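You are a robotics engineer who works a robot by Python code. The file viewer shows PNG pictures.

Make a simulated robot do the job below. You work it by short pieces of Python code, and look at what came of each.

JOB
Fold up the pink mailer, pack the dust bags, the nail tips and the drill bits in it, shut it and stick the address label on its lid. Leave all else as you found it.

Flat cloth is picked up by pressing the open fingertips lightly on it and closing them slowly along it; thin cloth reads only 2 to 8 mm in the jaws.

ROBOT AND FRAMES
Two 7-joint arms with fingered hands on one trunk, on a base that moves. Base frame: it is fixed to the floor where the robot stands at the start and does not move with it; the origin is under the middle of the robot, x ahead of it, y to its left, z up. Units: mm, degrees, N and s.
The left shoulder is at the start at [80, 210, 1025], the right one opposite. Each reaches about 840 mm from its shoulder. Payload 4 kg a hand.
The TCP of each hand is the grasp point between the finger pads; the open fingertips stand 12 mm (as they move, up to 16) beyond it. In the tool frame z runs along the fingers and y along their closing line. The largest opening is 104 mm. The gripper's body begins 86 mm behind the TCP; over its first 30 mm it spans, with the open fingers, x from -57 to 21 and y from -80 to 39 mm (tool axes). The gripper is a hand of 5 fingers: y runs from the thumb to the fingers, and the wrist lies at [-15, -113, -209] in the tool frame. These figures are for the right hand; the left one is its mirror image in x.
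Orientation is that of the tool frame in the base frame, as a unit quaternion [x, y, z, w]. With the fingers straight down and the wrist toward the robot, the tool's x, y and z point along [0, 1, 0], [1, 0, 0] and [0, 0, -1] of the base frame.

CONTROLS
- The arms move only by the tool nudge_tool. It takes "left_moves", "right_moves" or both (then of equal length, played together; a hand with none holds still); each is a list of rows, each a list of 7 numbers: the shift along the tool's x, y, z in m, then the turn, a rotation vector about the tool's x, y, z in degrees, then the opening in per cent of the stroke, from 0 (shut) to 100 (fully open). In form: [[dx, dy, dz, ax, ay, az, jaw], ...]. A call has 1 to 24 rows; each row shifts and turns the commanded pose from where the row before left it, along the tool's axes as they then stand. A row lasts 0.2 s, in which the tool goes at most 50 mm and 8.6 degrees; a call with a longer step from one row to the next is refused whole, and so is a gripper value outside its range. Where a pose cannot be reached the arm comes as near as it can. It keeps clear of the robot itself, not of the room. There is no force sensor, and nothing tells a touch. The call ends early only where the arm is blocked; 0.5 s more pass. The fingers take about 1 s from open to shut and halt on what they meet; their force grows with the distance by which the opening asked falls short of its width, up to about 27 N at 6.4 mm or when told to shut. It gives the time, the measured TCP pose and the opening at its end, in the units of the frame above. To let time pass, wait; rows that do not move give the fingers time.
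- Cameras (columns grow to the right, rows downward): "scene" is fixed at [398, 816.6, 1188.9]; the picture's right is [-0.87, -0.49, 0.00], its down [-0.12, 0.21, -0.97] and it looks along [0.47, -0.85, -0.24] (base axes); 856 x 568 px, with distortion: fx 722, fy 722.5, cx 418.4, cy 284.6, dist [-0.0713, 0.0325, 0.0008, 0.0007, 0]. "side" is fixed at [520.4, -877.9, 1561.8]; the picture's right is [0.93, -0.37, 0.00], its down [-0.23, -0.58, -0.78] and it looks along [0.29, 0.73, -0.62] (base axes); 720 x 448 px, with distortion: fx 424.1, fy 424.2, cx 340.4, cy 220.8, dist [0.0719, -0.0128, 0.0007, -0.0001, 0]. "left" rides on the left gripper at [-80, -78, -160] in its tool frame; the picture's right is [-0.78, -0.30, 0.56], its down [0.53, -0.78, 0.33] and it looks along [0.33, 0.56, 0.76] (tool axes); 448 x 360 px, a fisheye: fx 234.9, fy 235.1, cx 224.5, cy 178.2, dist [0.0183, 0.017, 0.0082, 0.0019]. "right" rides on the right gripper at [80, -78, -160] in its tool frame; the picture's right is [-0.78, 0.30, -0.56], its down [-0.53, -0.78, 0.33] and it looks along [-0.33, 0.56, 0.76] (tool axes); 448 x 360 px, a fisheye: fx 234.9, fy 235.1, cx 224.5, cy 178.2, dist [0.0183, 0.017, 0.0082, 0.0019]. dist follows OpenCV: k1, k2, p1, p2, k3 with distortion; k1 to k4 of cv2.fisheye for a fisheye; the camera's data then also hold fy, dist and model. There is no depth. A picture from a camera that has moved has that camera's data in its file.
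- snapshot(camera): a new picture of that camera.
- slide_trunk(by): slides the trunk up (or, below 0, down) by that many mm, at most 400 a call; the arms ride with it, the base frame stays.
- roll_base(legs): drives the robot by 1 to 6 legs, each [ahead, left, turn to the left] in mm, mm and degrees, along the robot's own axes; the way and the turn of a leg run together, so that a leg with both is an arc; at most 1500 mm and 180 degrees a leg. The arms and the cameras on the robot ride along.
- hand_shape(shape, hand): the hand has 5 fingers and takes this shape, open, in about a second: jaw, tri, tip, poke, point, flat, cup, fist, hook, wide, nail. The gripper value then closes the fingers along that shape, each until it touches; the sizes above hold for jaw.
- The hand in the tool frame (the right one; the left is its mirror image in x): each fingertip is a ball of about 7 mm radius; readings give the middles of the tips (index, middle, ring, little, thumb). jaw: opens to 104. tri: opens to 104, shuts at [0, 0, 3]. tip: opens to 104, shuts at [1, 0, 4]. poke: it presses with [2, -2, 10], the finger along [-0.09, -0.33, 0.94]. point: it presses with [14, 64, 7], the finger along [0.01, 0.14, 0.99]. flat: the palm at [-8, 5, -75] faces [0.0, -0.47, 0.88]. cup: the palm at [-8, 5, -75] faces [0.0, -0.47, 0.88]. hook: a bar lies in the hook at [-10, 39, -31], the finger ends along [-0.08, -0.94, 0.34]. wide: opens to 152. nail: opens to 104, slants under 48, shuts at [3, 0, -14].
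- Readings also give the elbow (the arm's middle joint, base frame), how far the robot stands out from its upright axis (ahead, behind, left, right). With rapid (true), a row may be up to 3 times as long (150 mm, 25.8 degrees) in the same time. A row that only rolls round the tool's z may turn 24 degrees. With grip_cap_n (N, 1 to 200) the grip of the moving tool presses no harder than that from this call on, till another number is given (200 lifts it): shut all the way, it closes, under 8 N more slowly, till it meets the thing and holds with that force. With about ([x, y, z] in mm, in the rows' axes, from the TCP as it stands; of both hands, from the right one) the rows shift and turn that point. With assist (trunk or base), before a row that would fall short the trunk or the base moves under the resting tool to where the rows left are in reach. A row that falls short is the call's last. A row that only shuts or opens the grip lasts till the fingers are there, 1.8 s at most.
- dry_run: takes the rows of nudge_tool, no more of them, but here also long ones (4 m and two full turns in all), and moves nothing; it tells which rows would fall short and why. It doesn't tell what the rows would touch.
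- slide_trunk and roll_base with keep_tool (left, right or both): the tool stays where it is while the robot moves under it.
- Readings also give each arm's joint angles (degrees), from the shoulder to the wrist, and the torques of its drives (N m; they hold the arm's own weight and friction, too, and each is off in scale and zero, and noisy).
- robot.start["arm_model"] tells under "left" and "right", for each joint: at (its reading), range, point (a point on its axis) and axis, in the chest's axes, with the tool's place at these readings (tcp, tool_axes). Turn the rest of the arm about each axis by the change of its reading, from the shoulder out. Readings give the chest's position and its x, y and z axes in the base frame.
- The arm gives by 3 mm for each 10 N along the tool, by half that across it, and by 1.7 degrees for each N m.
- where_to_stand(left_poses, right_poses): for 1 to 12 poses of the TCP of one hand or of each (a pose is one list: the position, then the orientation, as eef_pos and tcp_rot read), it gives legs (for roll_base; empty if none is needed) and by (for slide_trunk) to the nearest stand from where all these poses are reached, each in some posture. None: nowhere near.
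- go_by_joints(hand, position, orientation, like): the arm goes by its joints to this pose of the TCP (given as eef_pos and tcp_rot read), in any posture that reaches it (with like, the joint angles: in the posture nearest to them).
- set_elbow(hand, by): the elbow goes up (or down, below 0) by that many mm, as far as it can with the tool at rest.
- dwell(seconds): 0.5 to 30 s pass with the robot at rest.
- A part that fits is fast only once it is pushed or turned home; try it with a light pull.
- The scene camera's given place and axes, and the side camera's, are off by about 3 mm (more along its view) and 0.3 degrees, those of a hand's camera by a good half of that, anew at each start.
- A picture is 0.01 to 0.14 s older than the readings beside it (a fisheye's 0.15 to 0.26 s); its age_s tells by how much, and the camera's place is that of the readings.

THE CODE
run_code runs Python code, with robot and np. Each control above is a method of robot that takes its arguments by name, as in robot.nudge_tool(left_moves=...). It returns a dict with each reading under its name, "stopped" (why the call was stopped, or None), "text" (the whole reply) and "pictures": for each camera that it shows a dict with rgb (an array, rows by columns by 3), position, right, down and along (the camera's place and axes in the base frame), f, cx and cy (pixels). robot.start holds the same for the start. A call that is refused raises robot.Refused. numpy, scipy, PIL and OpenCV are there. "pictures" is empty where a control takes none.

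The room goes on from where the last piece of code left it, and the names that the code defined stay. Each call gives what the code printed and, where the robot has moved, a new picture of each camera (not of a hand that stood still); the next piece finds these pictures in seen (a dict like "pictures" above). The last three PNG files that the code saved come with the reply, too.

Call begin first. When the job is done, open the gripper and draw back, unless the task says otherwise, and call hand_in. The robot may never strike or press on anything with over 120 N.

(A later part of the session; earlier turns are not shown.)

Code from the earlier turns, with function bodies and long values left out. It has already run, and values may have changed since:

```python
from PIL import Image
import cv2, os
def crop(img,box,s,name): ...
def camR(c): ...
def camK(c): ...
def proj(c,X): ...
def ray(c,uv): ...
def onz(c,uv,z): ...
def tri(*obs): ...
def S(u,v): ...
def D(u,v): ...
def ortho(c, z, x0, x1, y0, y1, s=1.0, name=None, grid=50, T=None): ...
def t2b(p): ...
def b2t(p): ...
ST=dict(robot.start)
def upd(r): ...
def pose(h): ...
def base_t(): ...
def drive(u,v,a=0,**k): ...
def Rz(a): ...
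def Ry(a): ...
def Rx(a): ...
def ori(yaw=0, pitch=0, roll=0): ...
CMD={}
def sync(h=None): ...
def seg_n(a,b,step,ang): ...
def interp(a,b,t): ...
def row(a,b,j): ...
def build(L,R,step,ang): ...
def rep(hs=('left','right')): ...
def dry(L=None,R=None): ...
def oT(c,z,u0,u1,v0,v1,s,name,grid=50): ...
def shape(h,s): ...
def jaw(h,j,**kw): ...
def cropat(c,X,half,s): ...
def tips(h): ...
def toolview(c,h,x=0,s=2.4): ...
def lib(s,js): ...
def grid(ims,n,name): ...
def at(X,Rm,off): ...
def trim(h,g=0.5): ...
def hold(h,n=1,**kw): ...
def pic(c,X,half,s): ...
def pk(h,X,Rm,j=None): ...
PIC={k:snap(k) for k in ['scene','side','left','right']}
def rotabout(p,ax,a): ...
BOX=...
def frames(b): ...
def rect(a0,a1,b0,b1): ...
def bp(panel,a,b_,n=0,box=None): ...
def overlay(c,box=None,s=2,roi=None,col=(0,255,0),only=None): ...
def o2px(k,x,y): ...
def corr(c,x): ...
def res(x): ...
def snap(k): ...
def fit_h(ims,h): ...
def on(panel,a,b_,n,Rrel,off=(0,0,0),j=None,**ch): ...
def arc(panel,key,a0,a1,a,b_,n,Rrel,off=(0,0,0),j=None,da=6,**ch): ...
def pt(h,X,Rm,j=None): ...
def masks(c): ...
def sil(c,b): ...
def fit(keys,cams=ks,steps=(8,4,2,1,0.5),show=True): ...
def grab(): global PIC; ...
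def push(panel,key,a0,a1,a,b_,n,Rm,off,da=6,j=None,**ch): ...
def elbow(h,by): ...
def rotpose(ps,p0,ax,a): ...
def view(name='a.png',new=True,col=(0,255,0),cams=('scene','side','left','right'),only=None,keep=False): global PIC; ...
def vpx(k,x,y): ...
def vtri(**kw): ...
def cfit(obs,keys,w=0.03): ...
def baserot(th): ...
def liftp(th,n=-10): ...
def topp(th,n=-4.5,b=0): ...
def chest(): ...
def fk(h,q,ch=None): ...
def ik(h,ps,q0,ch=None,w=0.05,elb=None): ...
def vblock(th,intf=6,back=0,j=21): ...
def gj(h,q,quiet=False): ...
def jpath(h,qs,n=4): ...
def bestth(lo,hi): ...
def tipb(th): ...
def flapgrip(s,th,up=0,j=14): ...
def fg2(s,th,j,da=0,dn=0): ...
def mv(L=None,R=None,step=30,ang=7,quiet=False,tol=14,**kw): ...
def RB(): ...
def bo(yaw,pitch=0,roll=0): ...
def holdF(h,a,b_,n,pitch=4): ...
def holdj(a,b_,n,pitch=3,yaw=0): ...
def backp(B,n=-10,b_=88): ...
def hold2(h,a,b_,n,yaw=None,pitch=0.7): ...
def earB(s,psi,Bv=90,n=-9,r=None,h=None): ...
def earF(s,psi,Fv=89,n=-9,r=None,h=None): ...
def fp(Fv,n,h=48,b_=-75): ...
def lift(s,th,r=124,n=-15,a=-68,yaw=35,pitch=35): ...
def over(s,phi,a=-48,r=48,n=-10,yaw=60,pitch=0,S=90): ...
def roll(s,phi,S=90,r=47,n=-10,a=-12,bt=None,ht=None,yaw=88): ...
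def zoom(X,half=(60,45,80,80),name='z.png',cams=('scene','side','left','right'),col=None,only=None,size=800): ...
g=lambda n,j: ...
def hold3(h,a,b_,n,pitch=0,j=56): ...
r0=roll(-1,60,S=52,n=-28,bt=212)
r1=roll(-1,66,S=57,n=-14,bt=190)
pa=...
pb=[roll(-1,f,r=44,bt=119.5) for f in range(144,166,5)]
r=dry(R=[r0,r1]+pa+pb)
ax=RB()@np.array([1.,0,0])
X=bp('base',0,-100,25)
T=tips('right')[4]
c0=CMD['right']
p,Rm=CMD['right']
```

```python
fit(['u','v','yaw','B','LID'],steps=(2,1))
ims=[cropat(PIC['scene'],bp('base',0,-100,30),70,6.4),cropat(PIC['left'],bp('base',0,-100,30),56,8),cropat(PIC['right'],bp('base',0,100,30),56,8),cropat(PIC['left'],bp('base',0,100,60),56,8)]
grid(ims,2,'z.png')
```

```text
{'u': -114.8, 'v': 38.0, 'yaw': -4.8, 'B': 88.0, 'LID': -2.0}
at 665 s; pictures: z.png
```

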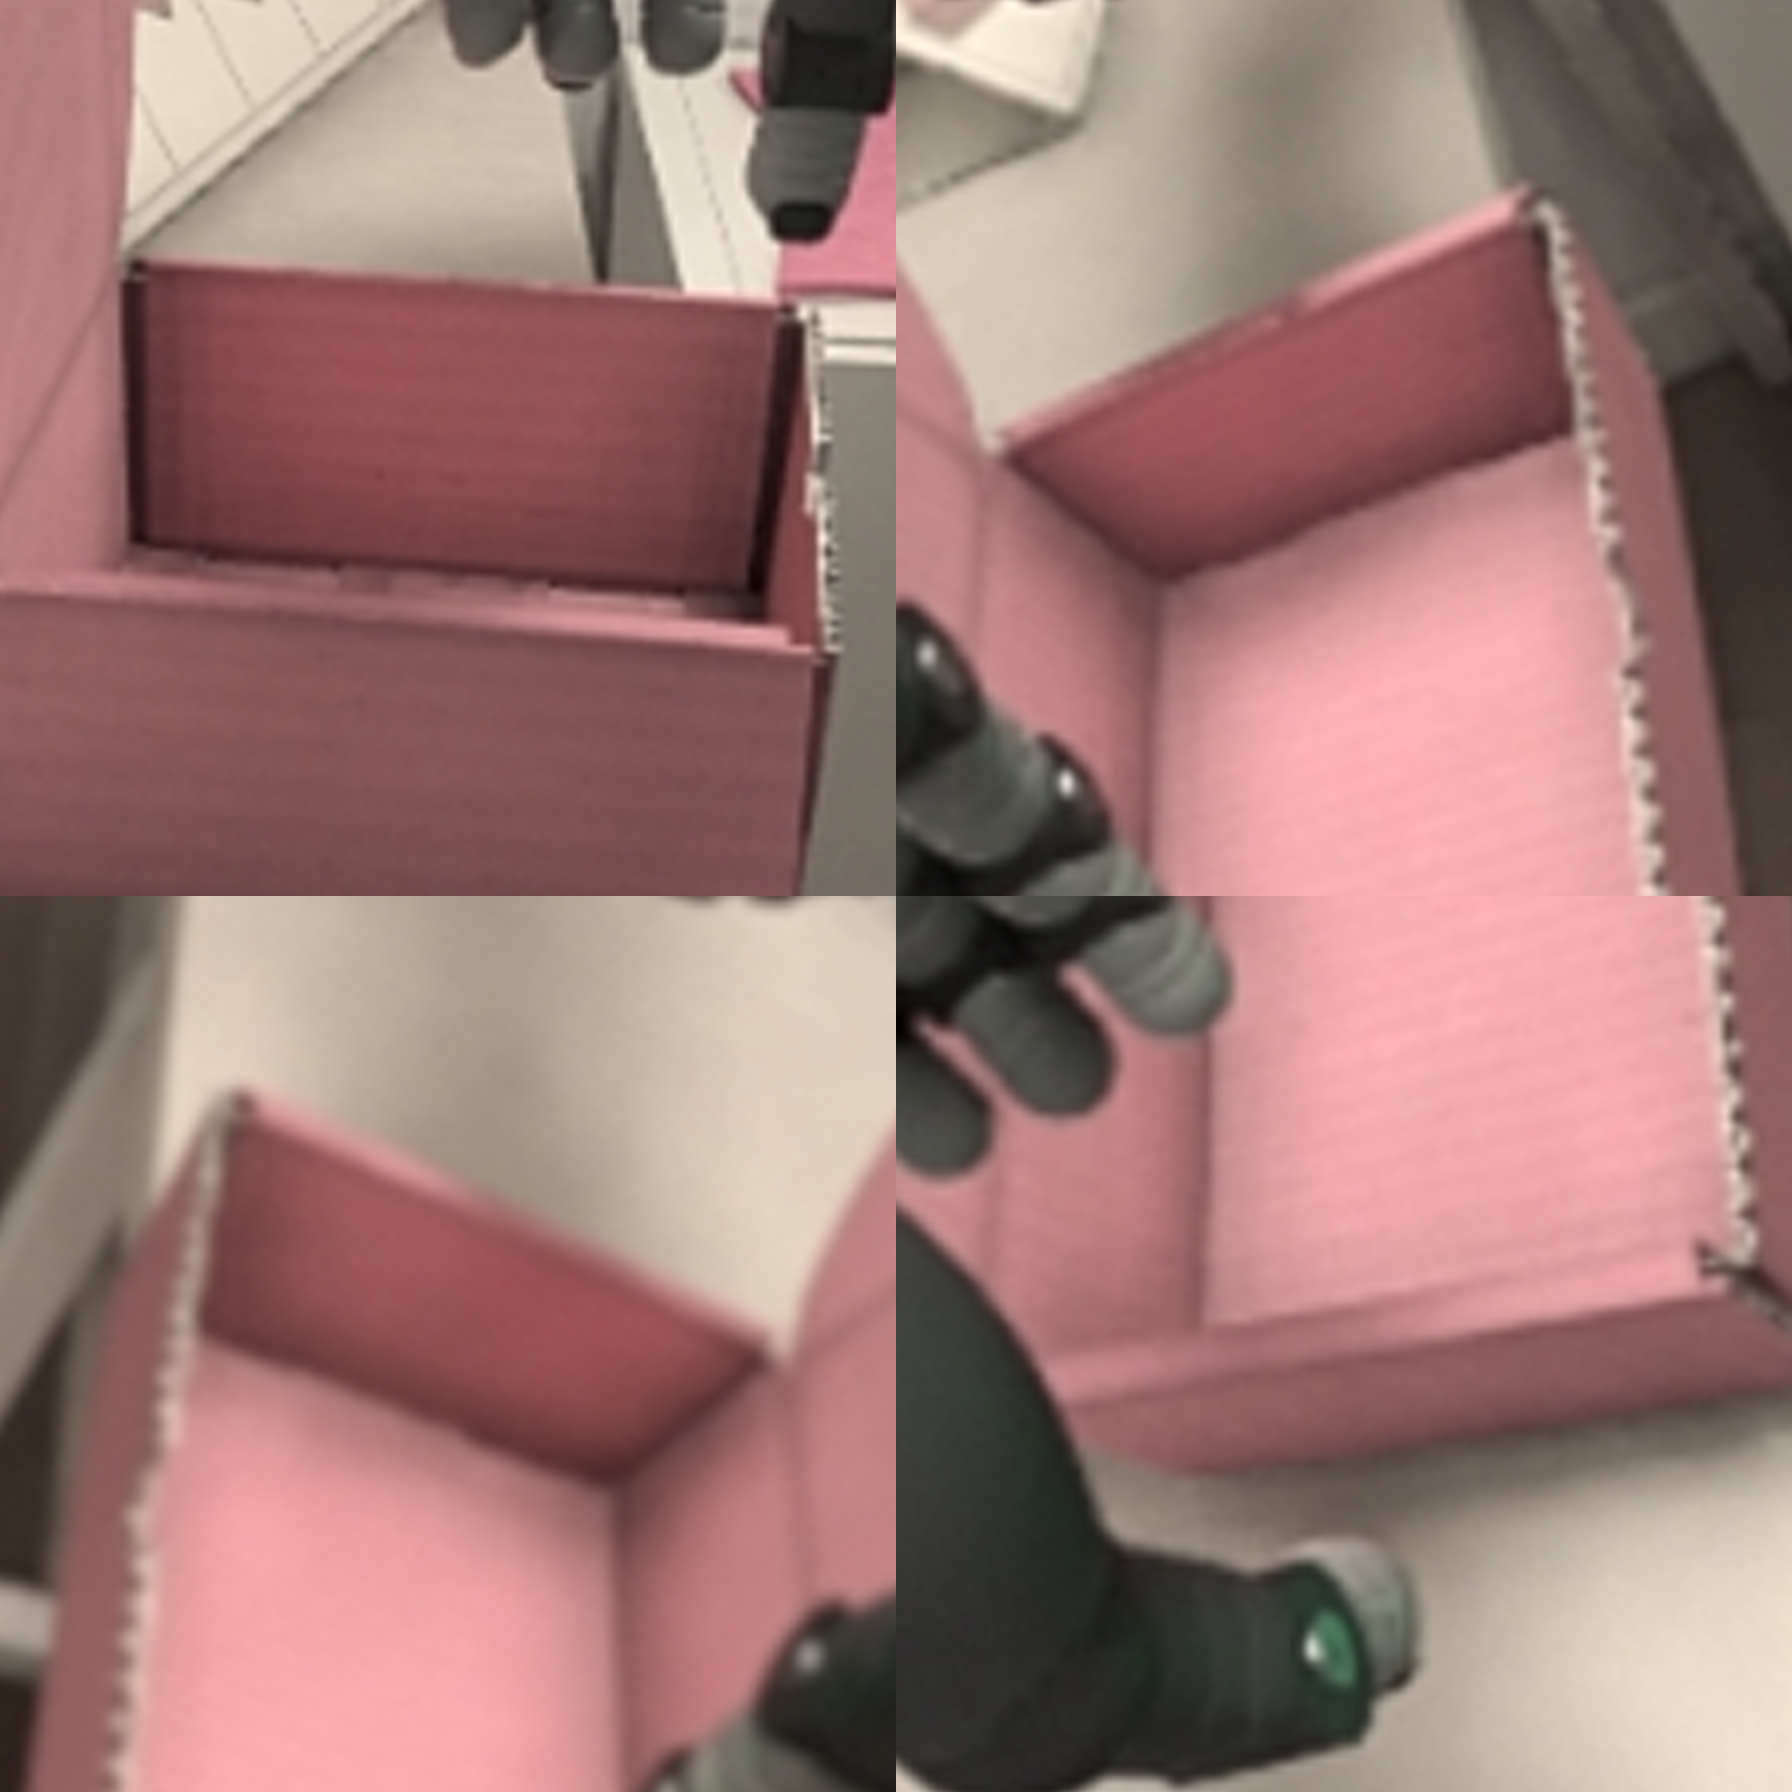

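```python
sync()
Rr=bo(40,0)
def rp(a,n): return (at(bp('base',a,-14,n),Rr,[6,7,4]),Rr,0)
pa=[rp(-112,110),rp(-112,35),rp(-30,35)]
r=dry(R=pa)
if 'every row' in r['text']:
    mv(R=pa[:2],step=20); mv(R=pa[2:],step=6); r=mv(R=[rp(-60,35),rp(-100,140)],step=20)
    print(r['text'])
    BOX.update(u=-62,yaw=-2); grab(); fit(['u','v','yaw'],steps=(4,2,1)); view(new=False)
print(robot.start['arm_model']['right'])
```

```text
every row is in reach
right fingertips at the last pose, as now bent (base frame): [[650.0, 8.0, 900.0], [664.0, -2.0, 900.0], [678.0, -10.0, 903.0], [692.0, -17.0, 916.0], [620.0, -46.0, 901.0]]
right pos [-231.4   23.9  904.9] err [-1.5 -0.6  2.2] rot [-0.   0.2  0. ] open 0.0 q [  41.   65. -100.  112.   39.  -63.   43.] elb [-392. -346. 1101.]
right pos [-150.    16.4  903.9] err [-1.9 -1.3  1.2] rot [0.  0.  0.1] open 0.0 q [ 36.  69. -94.  96.  51. -55.  32.] elb [-369. -329. 1118.]
right pos [-220.8   21.9 1007.3] err [-2.9 -1.6 -0.4] rot [0.  0.  0.1] open 0.0 q [ 37.  79. -83. 114.  58. -72.  42.] elb [-361. -347. 1163.]
clock: 674.1
left_eef_pos: [582.0, 122.9, 1026.7]
left_tcp_rot: [0.953, 0.301, 0.013, 0.04]
left_opening: 57.6
left_shape: jaw
left_fingertips: [[-6.7, 37.1, 2.9], [11.8, 36.9, 3.8], [26.8, 36.6, 0.9], [43.2, 37.9, -13.5], [-0.1, -37.7, 3.6]]
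left_joint angles: [38.1, 60.8, -53.0, 87.6, 82.0, -88.2, -38.1]
left_joint torques: [-0.01, 10.87, 4.23, 2.54, 0.58, 0.88, 0.02]
left_elbow: [271.3, 295.0, 1065.8]
right_eef_pos: [570.3, -40.1, 1007.3]
right_tcp_rot: [0.297, 0.955, 0.0, 0.0]
right_opening: 0.0
right_shape: jaw
right_fingertips: [[5.6, 4.1, 3.9], [-10.8, 3.8, 3.2], [-27.6, 4.3, 1.7], [-42.0, 5.9, -12.2], [-1.8, 1.0, -0.3]]
right_joint angles: [37.4, 78.7, -83.4, 114.4, 58.1, -72.2, 41.7]
right_joint torques: [-0.53, 8.8, 4.33, 0.41, -0.32, 0.43, 0.02]
right_elbow: [565.4, -435.0, 1163.2]
right joints allow a turn about the tool's z of: [140.0, -200.0]
trunk travel left (down, up): [-597.0, 243.0]
robot x, y, heading: [142.2, -160.0, 19.9]
stands out: [572.0, 270.0, 456.0, 472.0]
chest position: [146.6, -154.7, 1224.4]
chest axes: [[0.94, 0.3412, -0.0026], [-0.3412, 0.94, -0.0002], [0.0024, 0.0011, 1.0]]
{'u': -33.8, 'v': 41.0, 'yaw': 10.0}
{'at': [22.53, 97.69, -43.69, 85.51, 57.85, -115.43, 45.4], 'range': [[-107.0, 107.0], [-66.0, 124.0], [-147.0, 147.0], [2.0, 147.0], [-164.0, 164.0], [-115.0, 115.0], [-172.0, 172.0]], 'point': [[76.9, -210.8, 70.2], [77.1, -210.7, 0.2], [159.4, -244.9, 12.4], [348.1, -338.2, 26.7], [353.6, -267.8, 94.8], [403.5, -136.7, 242.9], [445.9, -136.7, 187.1]], 'axis': [[0.0028, 0.0007, -1.0], [-0.3832, -0.9236, -0.0017], [0.915, -0.3799, 0.1361], [-0.3644, -0.6329, 0.6831], [0.2445, 0.6428, 0.726], [0.5668, -0.7022, 0.4309], [0.6055, 0.0005, -0.7958]], 'slides': [False, False, False, False, False, False, False], 'tcp': [517.9, -121.6, 34.2], 'tool_axes': [[-0.0003, 1.0, 0.0004], [1.0, 0.0003, 0.0046], [0.0046, 0.0004, -1.0]]}
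at 674 s; pictures: scene, right, side, a.png
```

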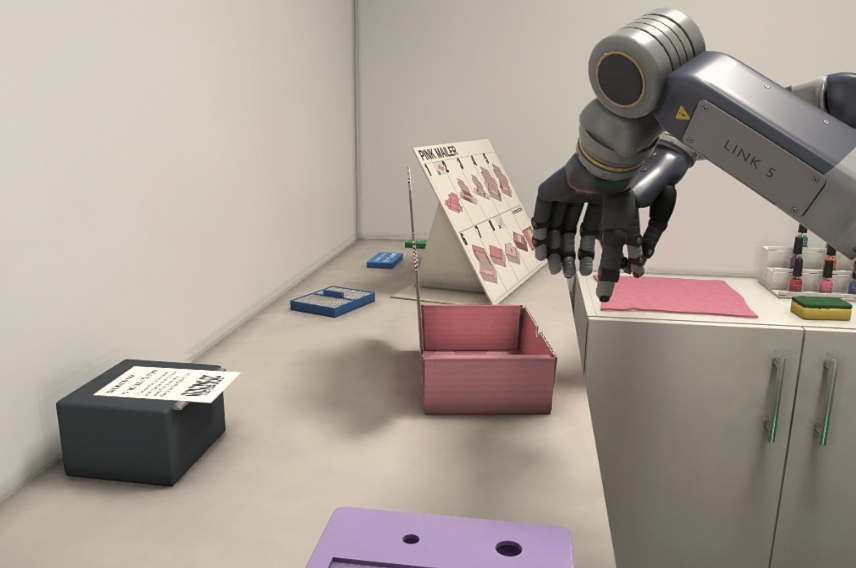

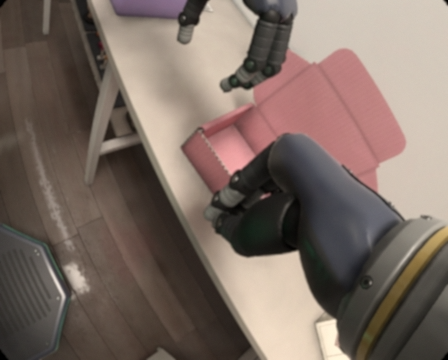

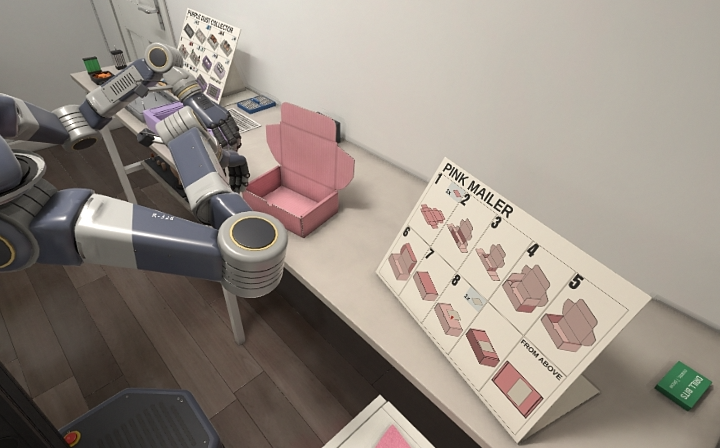

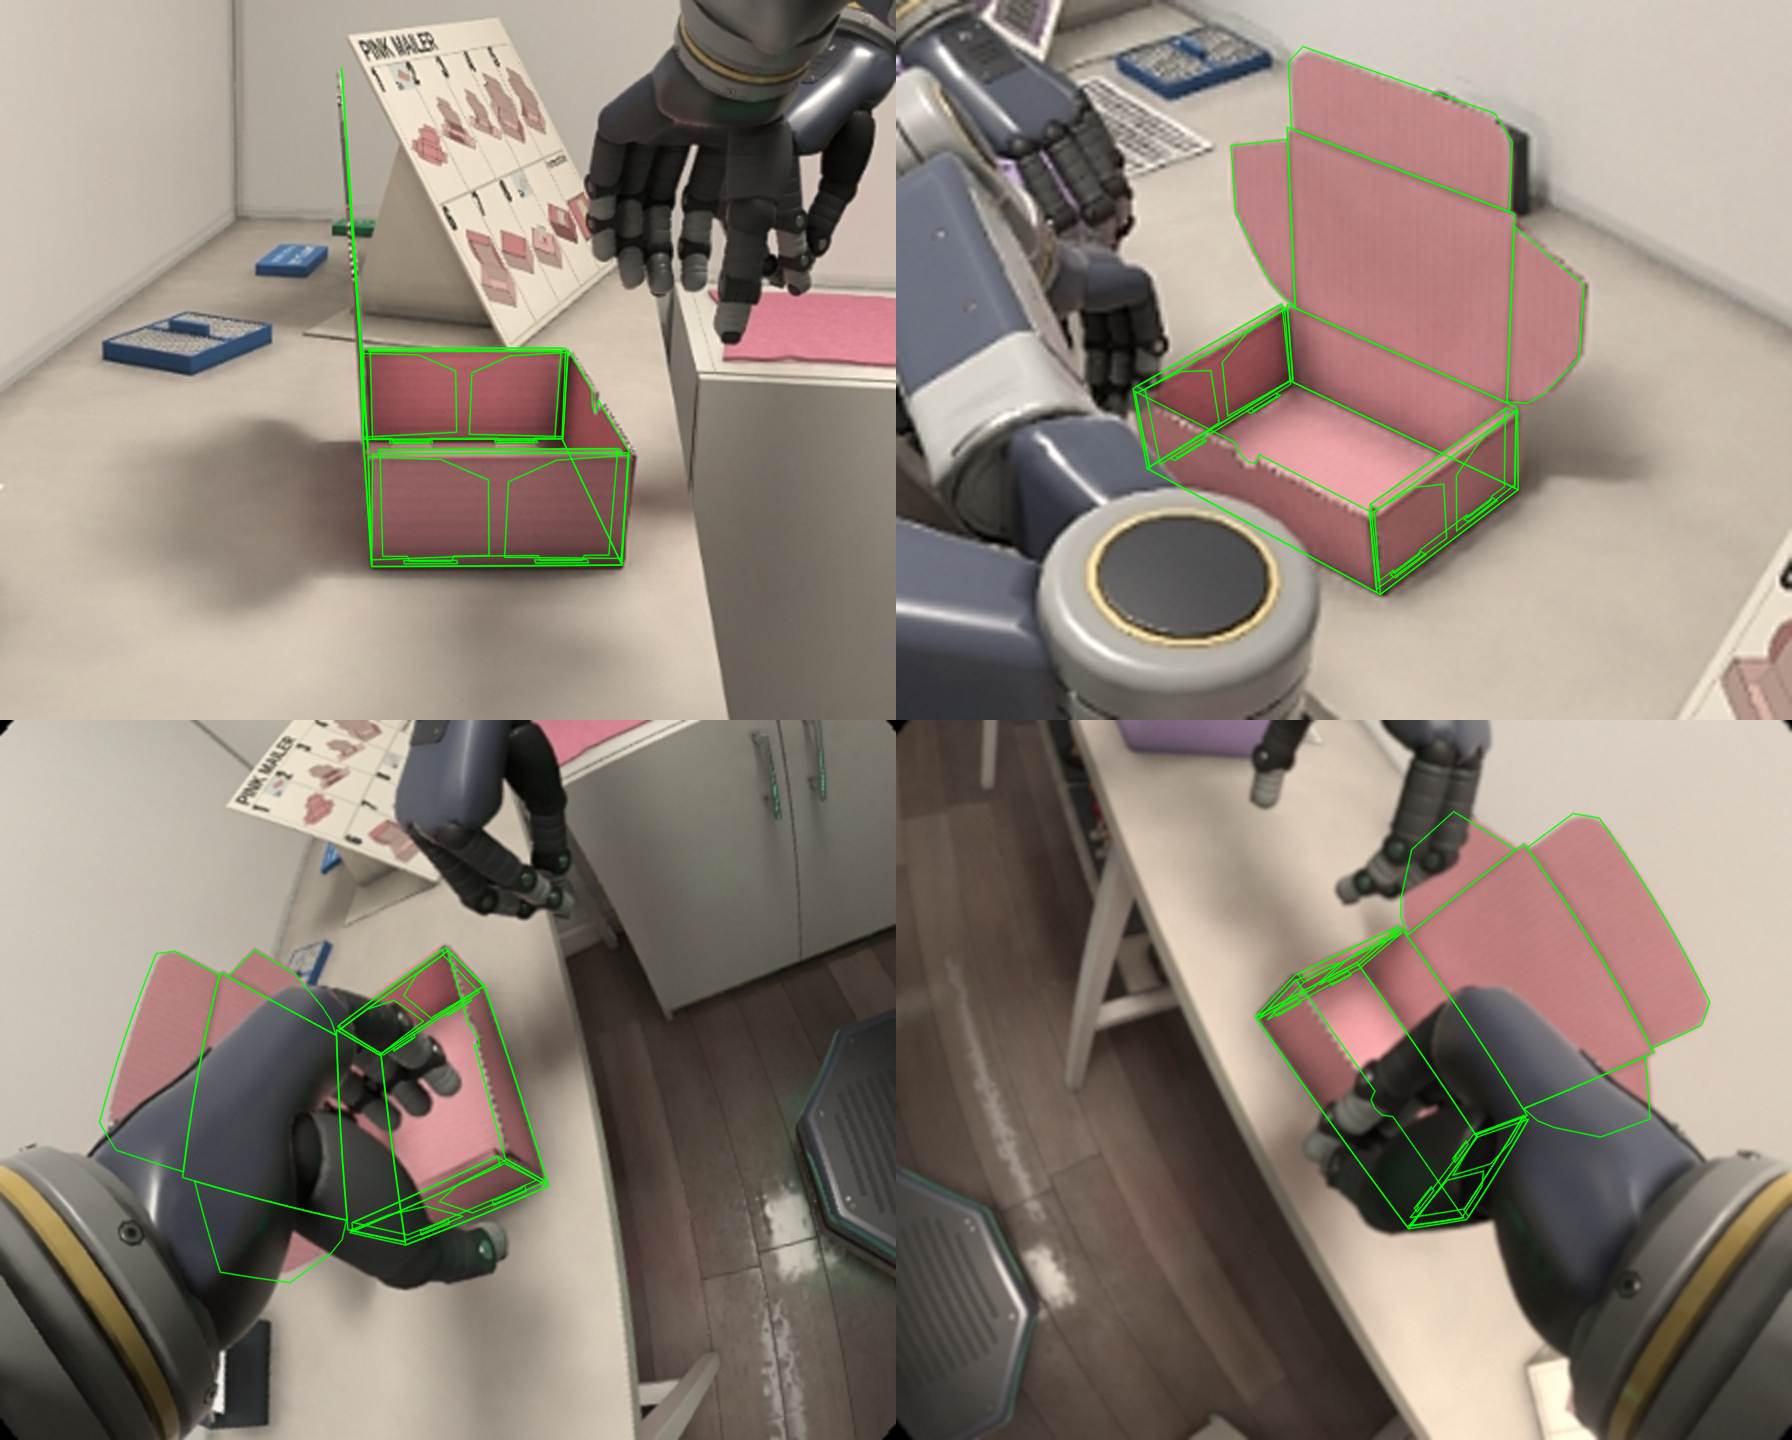

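```python
sync()
mv(L=[(np.array([-200,230,1100.]),ori(-95,-5),60)],R=[(np.array([-230,-120,1130.]),ori(0,0),60)],step=25)
grab()
from PIL import ImageDraw
def drawpts(c,lines,s=2,roi=None):
    im=Image.fromarray(c['rgb']).resize((c['rgb'].shape[1]*s,c['rgb'].shape[0]*s),Image.LANCZOS); d=ImageDraw.Draw(im)
    for pts,col in lines:
        B_=np.array([t2b(p) for p in pts]); ok=(B_-np.array(c['position']))@np.array(c['along'])>20
        uv=(proj(c,B_)+.5)*s
        for i in range(len(uv)-1):
            if ok[i] and ok[i+1]: d.line([tuple(uv[i]),tuple(uv[i+1])],fill=col,width=1)
    return np.array(im)
bu,bv,ba=base_t()
def circ(r,z,c=None): 
    c=c or (bu,bv); return [(c[0]+r*np.cos(t),c[1]+r*np.sin(t),z) for t in np.linspace(0,2*np.pi,49)]
L=[(circ(270,0),(0,255,0)),(circ(270,200),(255,255,0)),([(bu,bv,z) for z in range(0,1200,50)],(255,0,0)),([(bu+100,bv,z) for z in range(0,1200,50)],(0,255,255)),([(-169,v,0) for v in range(-1000,400,50)],(255,0,255))]
grid([drawpts(PIC['left'],L),drawpts(PIC['right'],L)],2,'a.png'); Image.fromarray(drawpts(PIC['side'],L)).save('b.png')
```

```text
left pos [-200.   229.3 1100.8] err [ 0.  -0.7  0.8] rot [-0.2  0.1  0.3] open 61.9 q [  43.   80.  -56.   85.  103. -103.  -50.] elb [-379.  482. 1157.]
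right pos [-229.1 -118.6 1131. ] err [0.9 1.4 1. ] rot [0.3 0.4 0. ] open 62.5 q [ 54.  94. -61. 120.  75. -96.  61.] elb [-421. -403. 1234.]
at 676 s; pictures: scene, right, left, side, a.png, b.png
```

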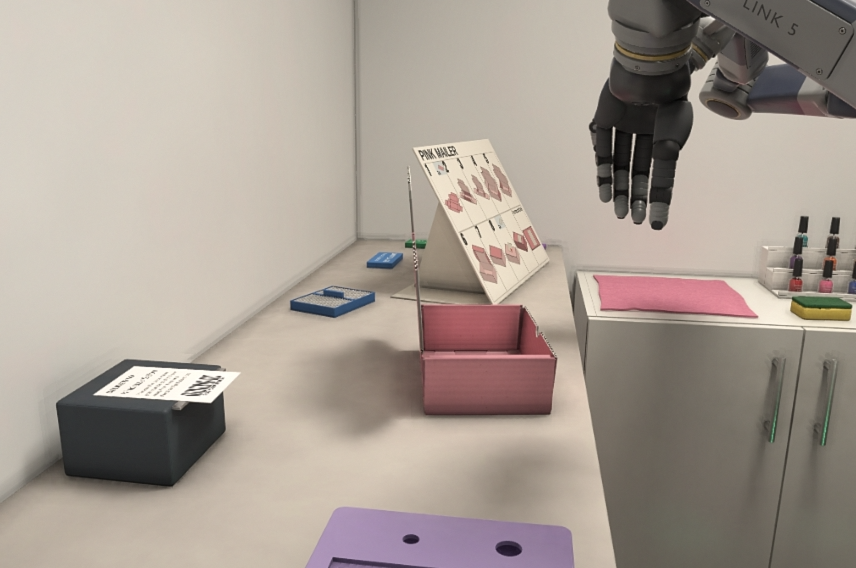

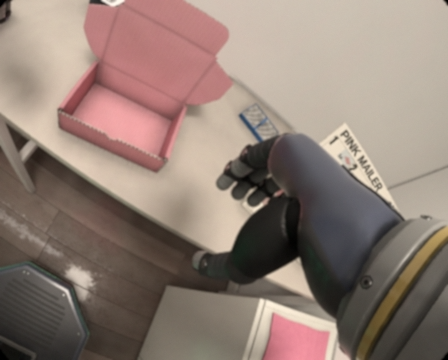

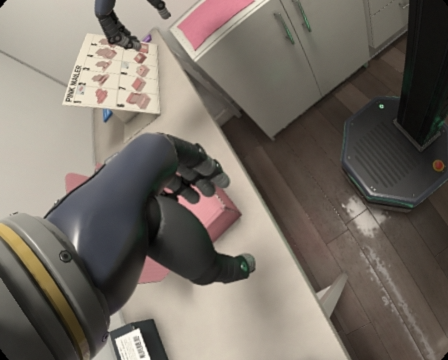

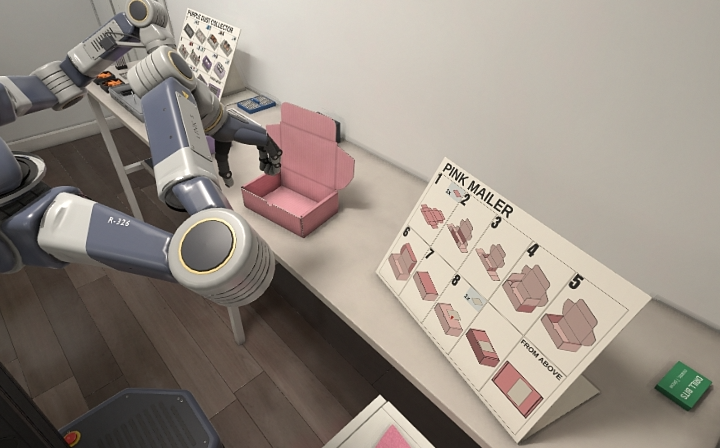

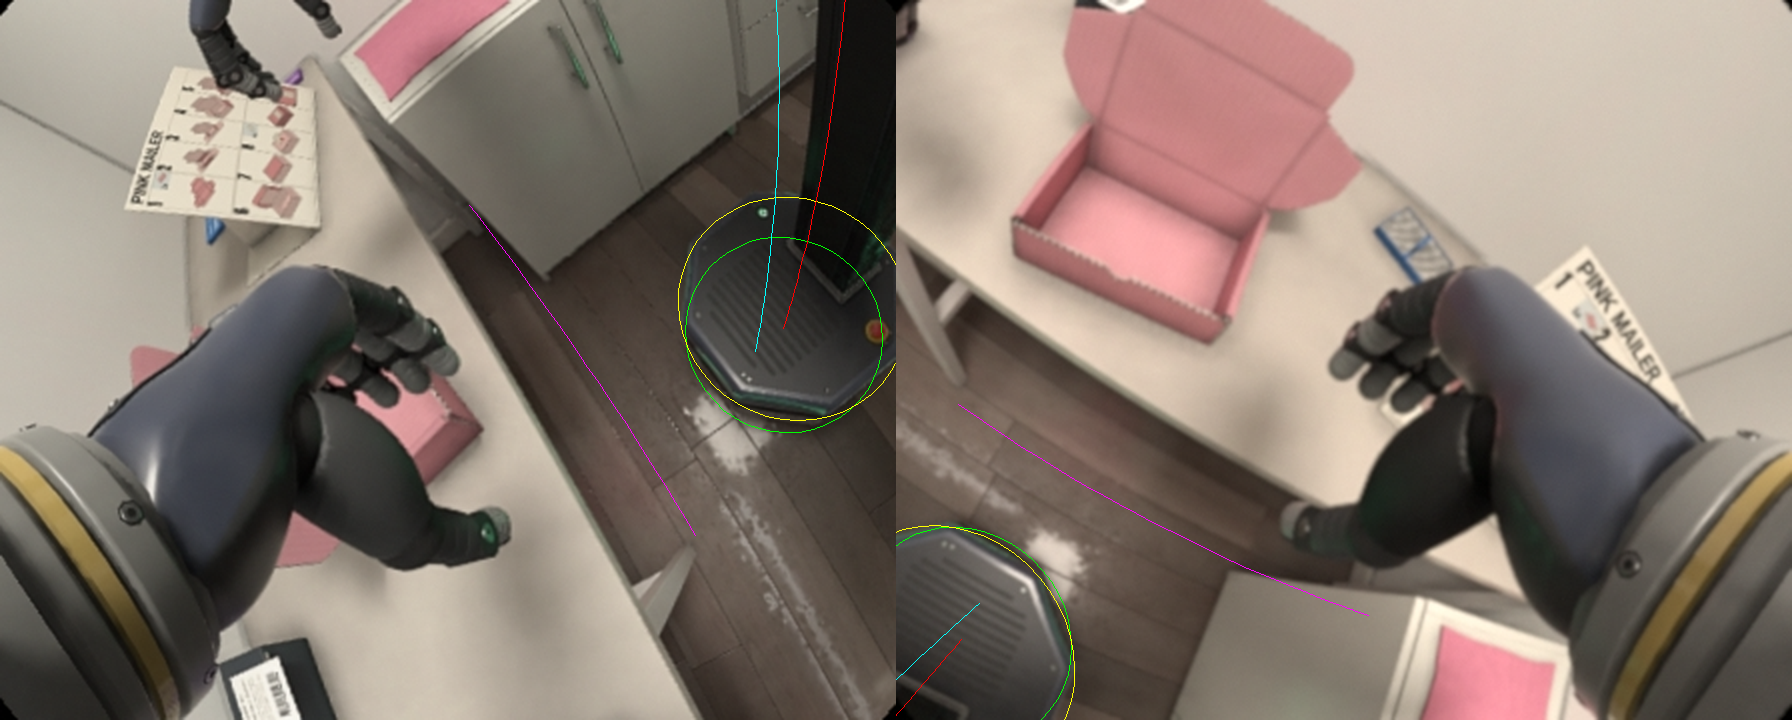

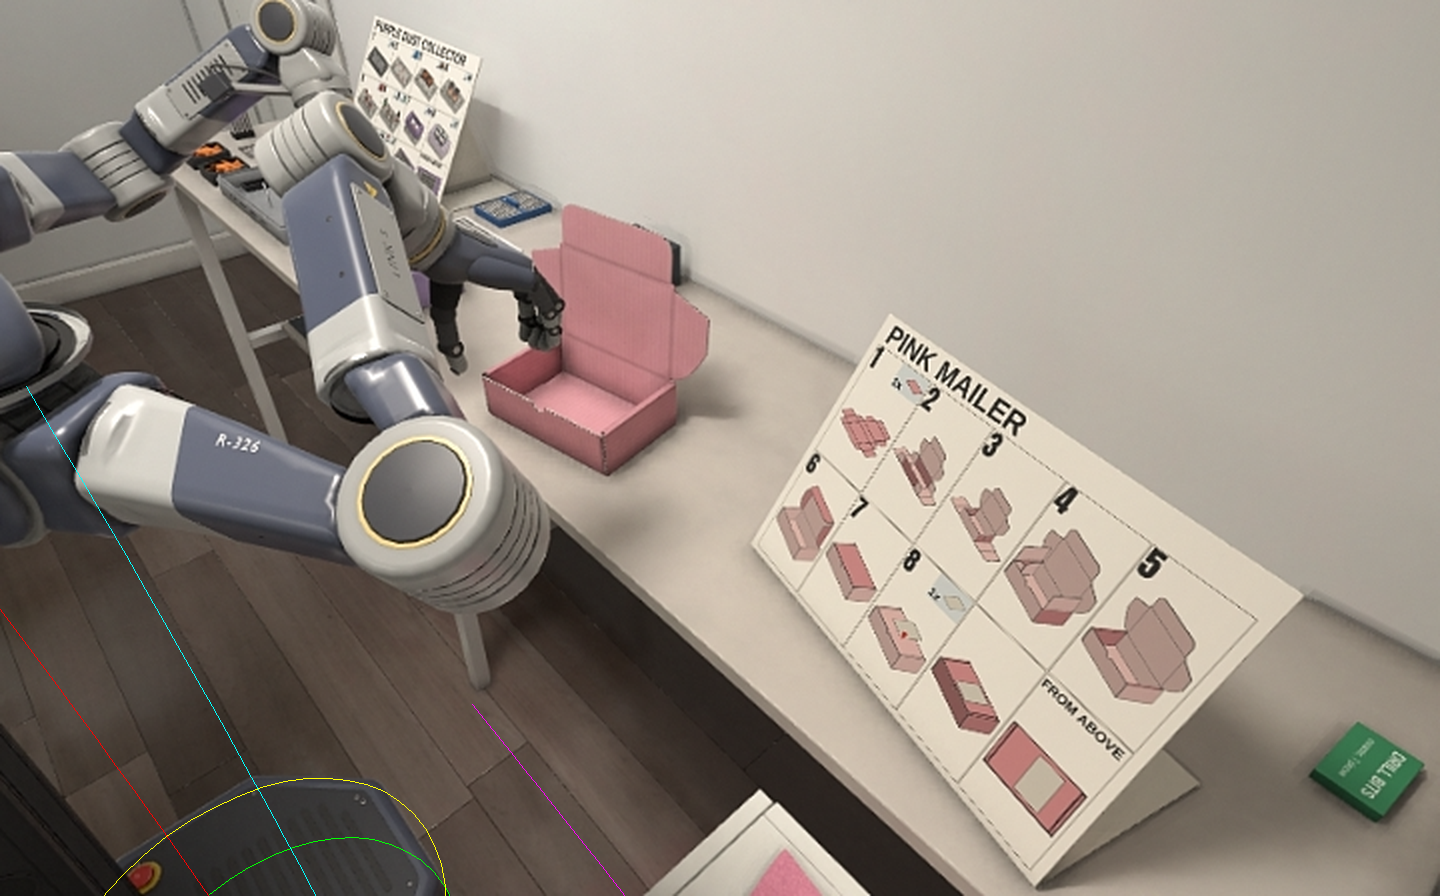

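```python
def px2(x,y,s=2): return np.array([(x+.5)/s-.5,(y+.5)/s-.5])
X,e=tri((PIC['left'],px2(548,280)),(PIC['right'],px2(1228-896,572))); print('cab foot corner',b2t(X),e)
X,e=tri((PIC['left'],px2(391,120)),(PIC['right'],px2(1419-896,598)),(PIC['side'],px2(761,790))); print('cab top corner',b2t(X),e)
for z in (0,50): print(z,[b2t(onz(PIC['left'],px2(*p),z)).round() for p in [(548,280),(643,192),(735,128)]])
print('column foot',[b2t(onz(PIC['left'],px2(*p),200)).round() for p in [(788,242),(843,300)]],base_t())
r=upd(robot.slide_trunk(by=200)); sync(); rep(); print(ST['chest position'],ST['trunk travel left (down, up)'])
bu,bv,ba=base_t()
pl=[(np.array([bu+330,bv+260,1290.]),ori(-60,-5),60)]; pr=[(np.array([bu+380,bv-260,1300.]),ori(0,0),100)]
r=dry(L=pl,R=pr)
if 'every row' in r['text']: r=mv(L=pl,R=pr,step=25); print(ST['stands out'])
```

```text
cab foot corner [-217.8 -479.6   55.6] [10.0, 10.0]
cab top corner [-215.7 -480.9  804.8] [6.4, 5.9, 1.4]
0 [array([-226., -513.,    0.]), array([-645., -548.,    0.]), array([-1033.,  -520.,     0.])]
50 [array([-228., -481.,   50.]), array([-631., -515.,   50.]), array([-1003.,  -488.,    50.])]
column foot [array([-758.,  -53.,  200.]), array([-756.,  134.,  200.])] (np.float64(-664.0467825882979), np.float64(56.443870651558115), np.float64(-0.20000000000000284))
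left pos [-198.   230.1 1300.1] err [0. 0. 0.] rot [0. 0. 0.] open 61.9 q [  43.   80.  -57.   85.  103. -102.  -50.] elb [-381.  482. 1359.]
right pos [-227.7 -119.2 1329.9] err [0. 0. 0.] rot [0. 0. 0.] open 63.7 q [ 54.  94. -62. 120.  74. -96.  61.] elb [-421. -404. 1435.]
[145.5, -155.1, 1423.9] [-797.0, 43.0]
every row is in reach
left fingertips at the last pose, as now bent (base frame): [[386.0, 169.0, 1283.0], [397.0, 182.0, 1283.0], [409.0, 193.0, 1287.0], [422.0, 203.0, 1300.0], [332.0, 223.0, 1291.0]]
right fingertips at the last pose, as now bent (base frame): [[620.0, -255.0, 1297.0], [626.0, -271.0, 1297.0], [633.0, -286.0, 1301.0], [639.0, -299.0, 1313.0], [550.0, -286.0, 1298.0]]
left pos [-336.4  317.7 1290.9] err [-2.4  1.2  0.9] rot [ 0.   0.1 -0.6] open 61.9 q [  82.   72.  -55.  120.  105. -100.  -22.] elb [-556.  550. 1320.]
right pos [-287.3 -201.1 1300.9] err [-3.3  2.4  0.9] rot [ 0.1 -0.3  0. ] open 97.8 q [ 79.  81. -59. 132.  76. -94.  45.] elb [-547. -442. 1370.]
[451.0, 270.0, 563.0, 575.0]
at 682 s; pictures: scene, right, left, side
```

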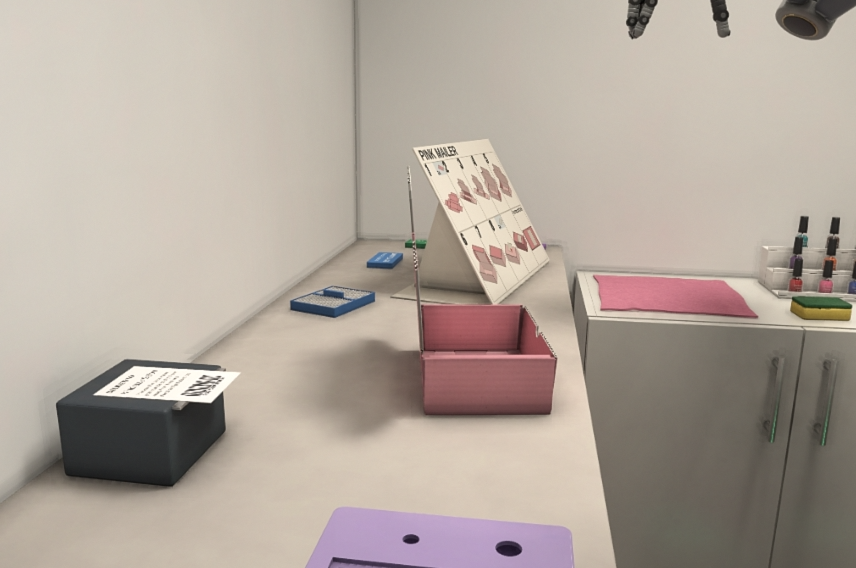

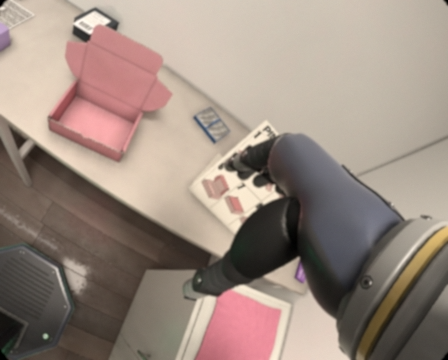

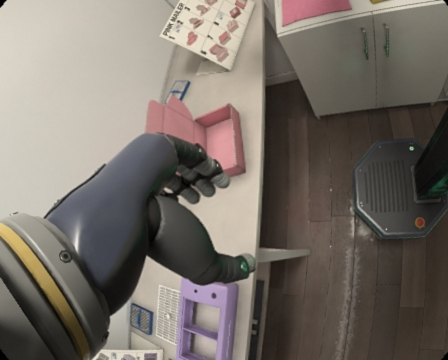

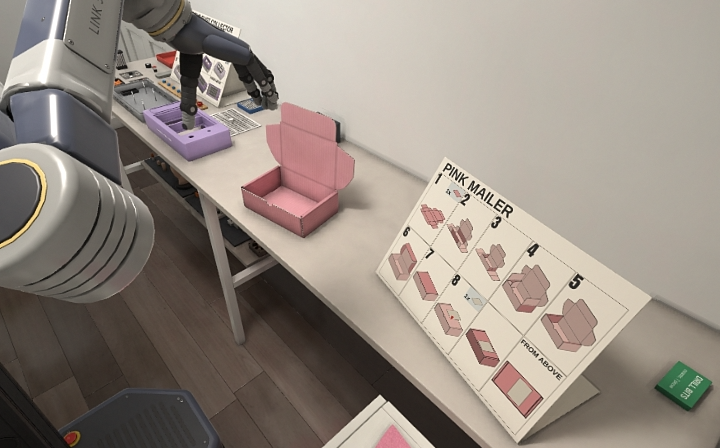

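```python
r=drive(-330,0); print(r.get('stopped'), r['text'].split('clock')[0])
r=drive(-300,-160); print(r.get('stopped'), r['text'].split('clock')[0]); sync(); rep()
grab()
grid([cv2.resize(PIC[k]['rgb'],None,fx=2,fy=2,interpolation=cv2.INTER_CUBIC) for k in('left','right')],2,'a.png')
```

```text
base [-325.     4.6   -0.3]
None 
base [-301.8 -162.2   -0.8]
None 
left pos [  26.7   91.7 1292.4] err [0. 0. 0.] rot [0. 0. 0.] open 61.9 q [  82.   72.  -55.  120.  105. -100.  -21.] elb [-194.  328. 1322.]
right pos [  70.4 -429.8 1300.5] err [0. 0. 0.] rot [0. 0. 0.] open 97.8 q [ 80.  81. -59. 132.  76. -94.  45.] elb [-188. -662. 1370.]
at 689 s; pictures: scene, right, left, side, a.png
```

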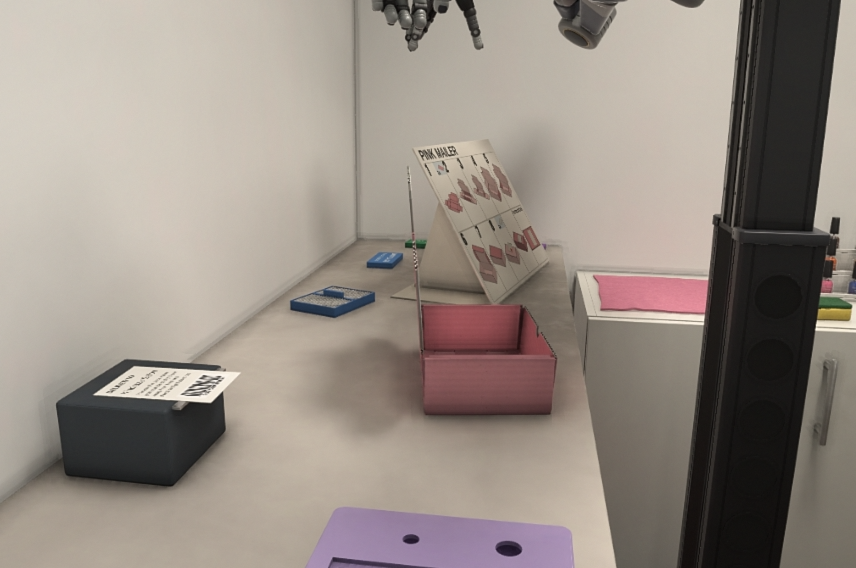

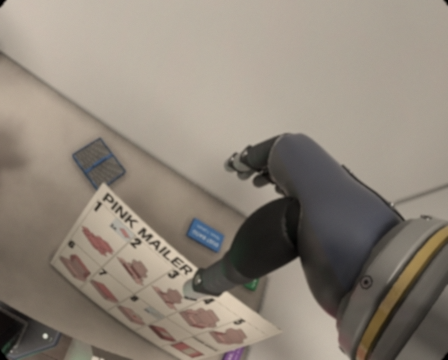

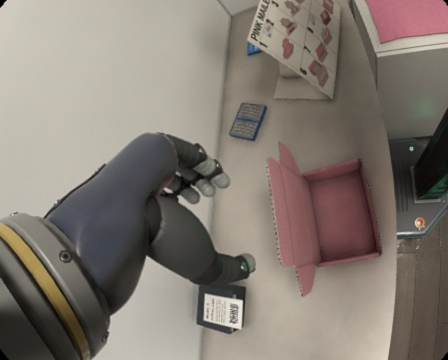

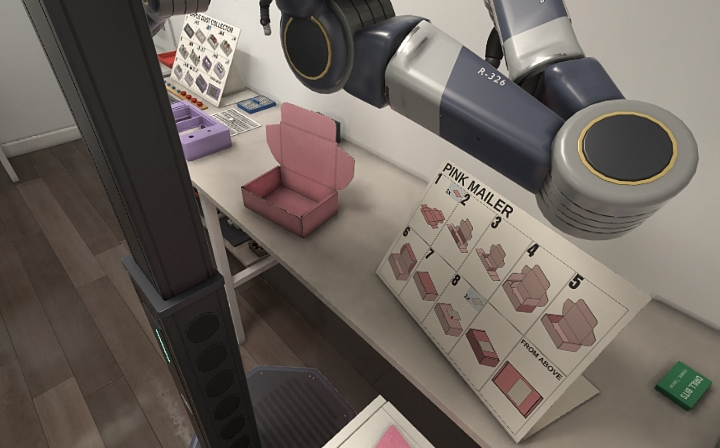

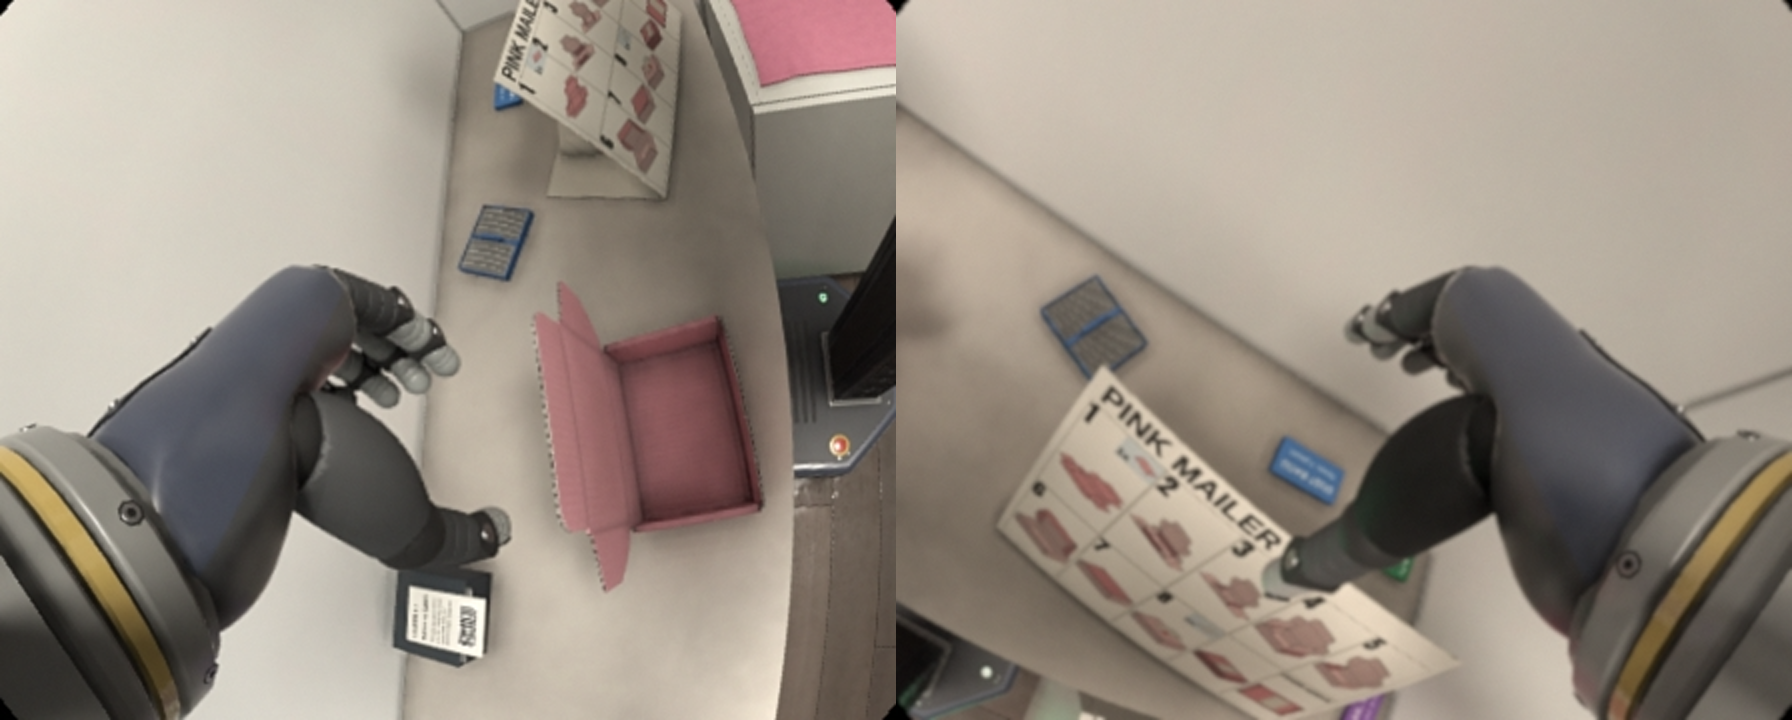

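```python
r=drive(-200,-168); print(r.get('stopped'), r['text'].split('clock')[0]); sync(); rep()
pr=[(np.array([110,-600,1230.]),ori(-20,-25),100)]
r=dry(R=pr)
if 'every row' in r['text']:
    mv(R=pr,step=25); V1=snap('right')
    pr=[(np.array([-20,-790,1230.]),ori(-45,-25),100)]
    r=dry(R=pr)
    if 'every row' in r['text']:
        mv(R=pr,step=25); V2=snap('right')
        grid([cv2.resize(c['rgb'],None,fx=2,fy=2,interpolation=cv2.INTER_CUBIC) for c in(V1,V2)],2,'a.png')
```

```text
base [-199.5 -167.3   -0.4]
None 
left pos [ 125.9   90.6 1291.6] err [0. 0. 0.] rot [0. 0. 0.] open 61.9 q [  82.   72.  -55.  120.  105. -100.  -21.] elb [ -96.  323. 1322.]
right pos [ 175.7 -430.5 1300.1] err [0. 0. 0.] rot [0. 0. 0.] open 97.8 q [ 80.  81. -59. 132.  76. -94.  45.] elb [ -87. -669. 1370.]
every row is in reach
right fingertips at the last pose, as now bent (base frame): [[1146.0, -504.0, 1204.0], [1147.0, -521.0, 1202.0], [1149.0, -538.0, 1206.0], [1151.0, -552.0, 1223.0], [1041.0, -510.0, 1253.0]]
right pos [ 111.2 -600.  1229.6] err [ 1.2 -0.  -0.4] rot [ 0.  -0.   0.1] open 97.8 q [  98.   76.  -70.  109.   77. -103.   25.] elb [-177. -665. 1347.]
every row is in reach
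right fingertips at the last pose, as now bent (base frame): [[1087.0, -749.0, 1203.0], [1081.0, -765.0, 1201.0], [1075.0, -781.0, 1205.0], [1072.0, -795.0, 1223.0], [989.0, -710.0, 1253.0]]
right pos [ -19.5 -790.2 1229.2] err [ 0.5 -0.2 -0.8] rot [ 0.3  0.  -0. ] open 97.8 q [ 107.   64.  -45.   83.   52. -114.   -2.] elb [-213. -626. 1280.]
at 699 s; pictures: scene, right, left, side, a.png
```

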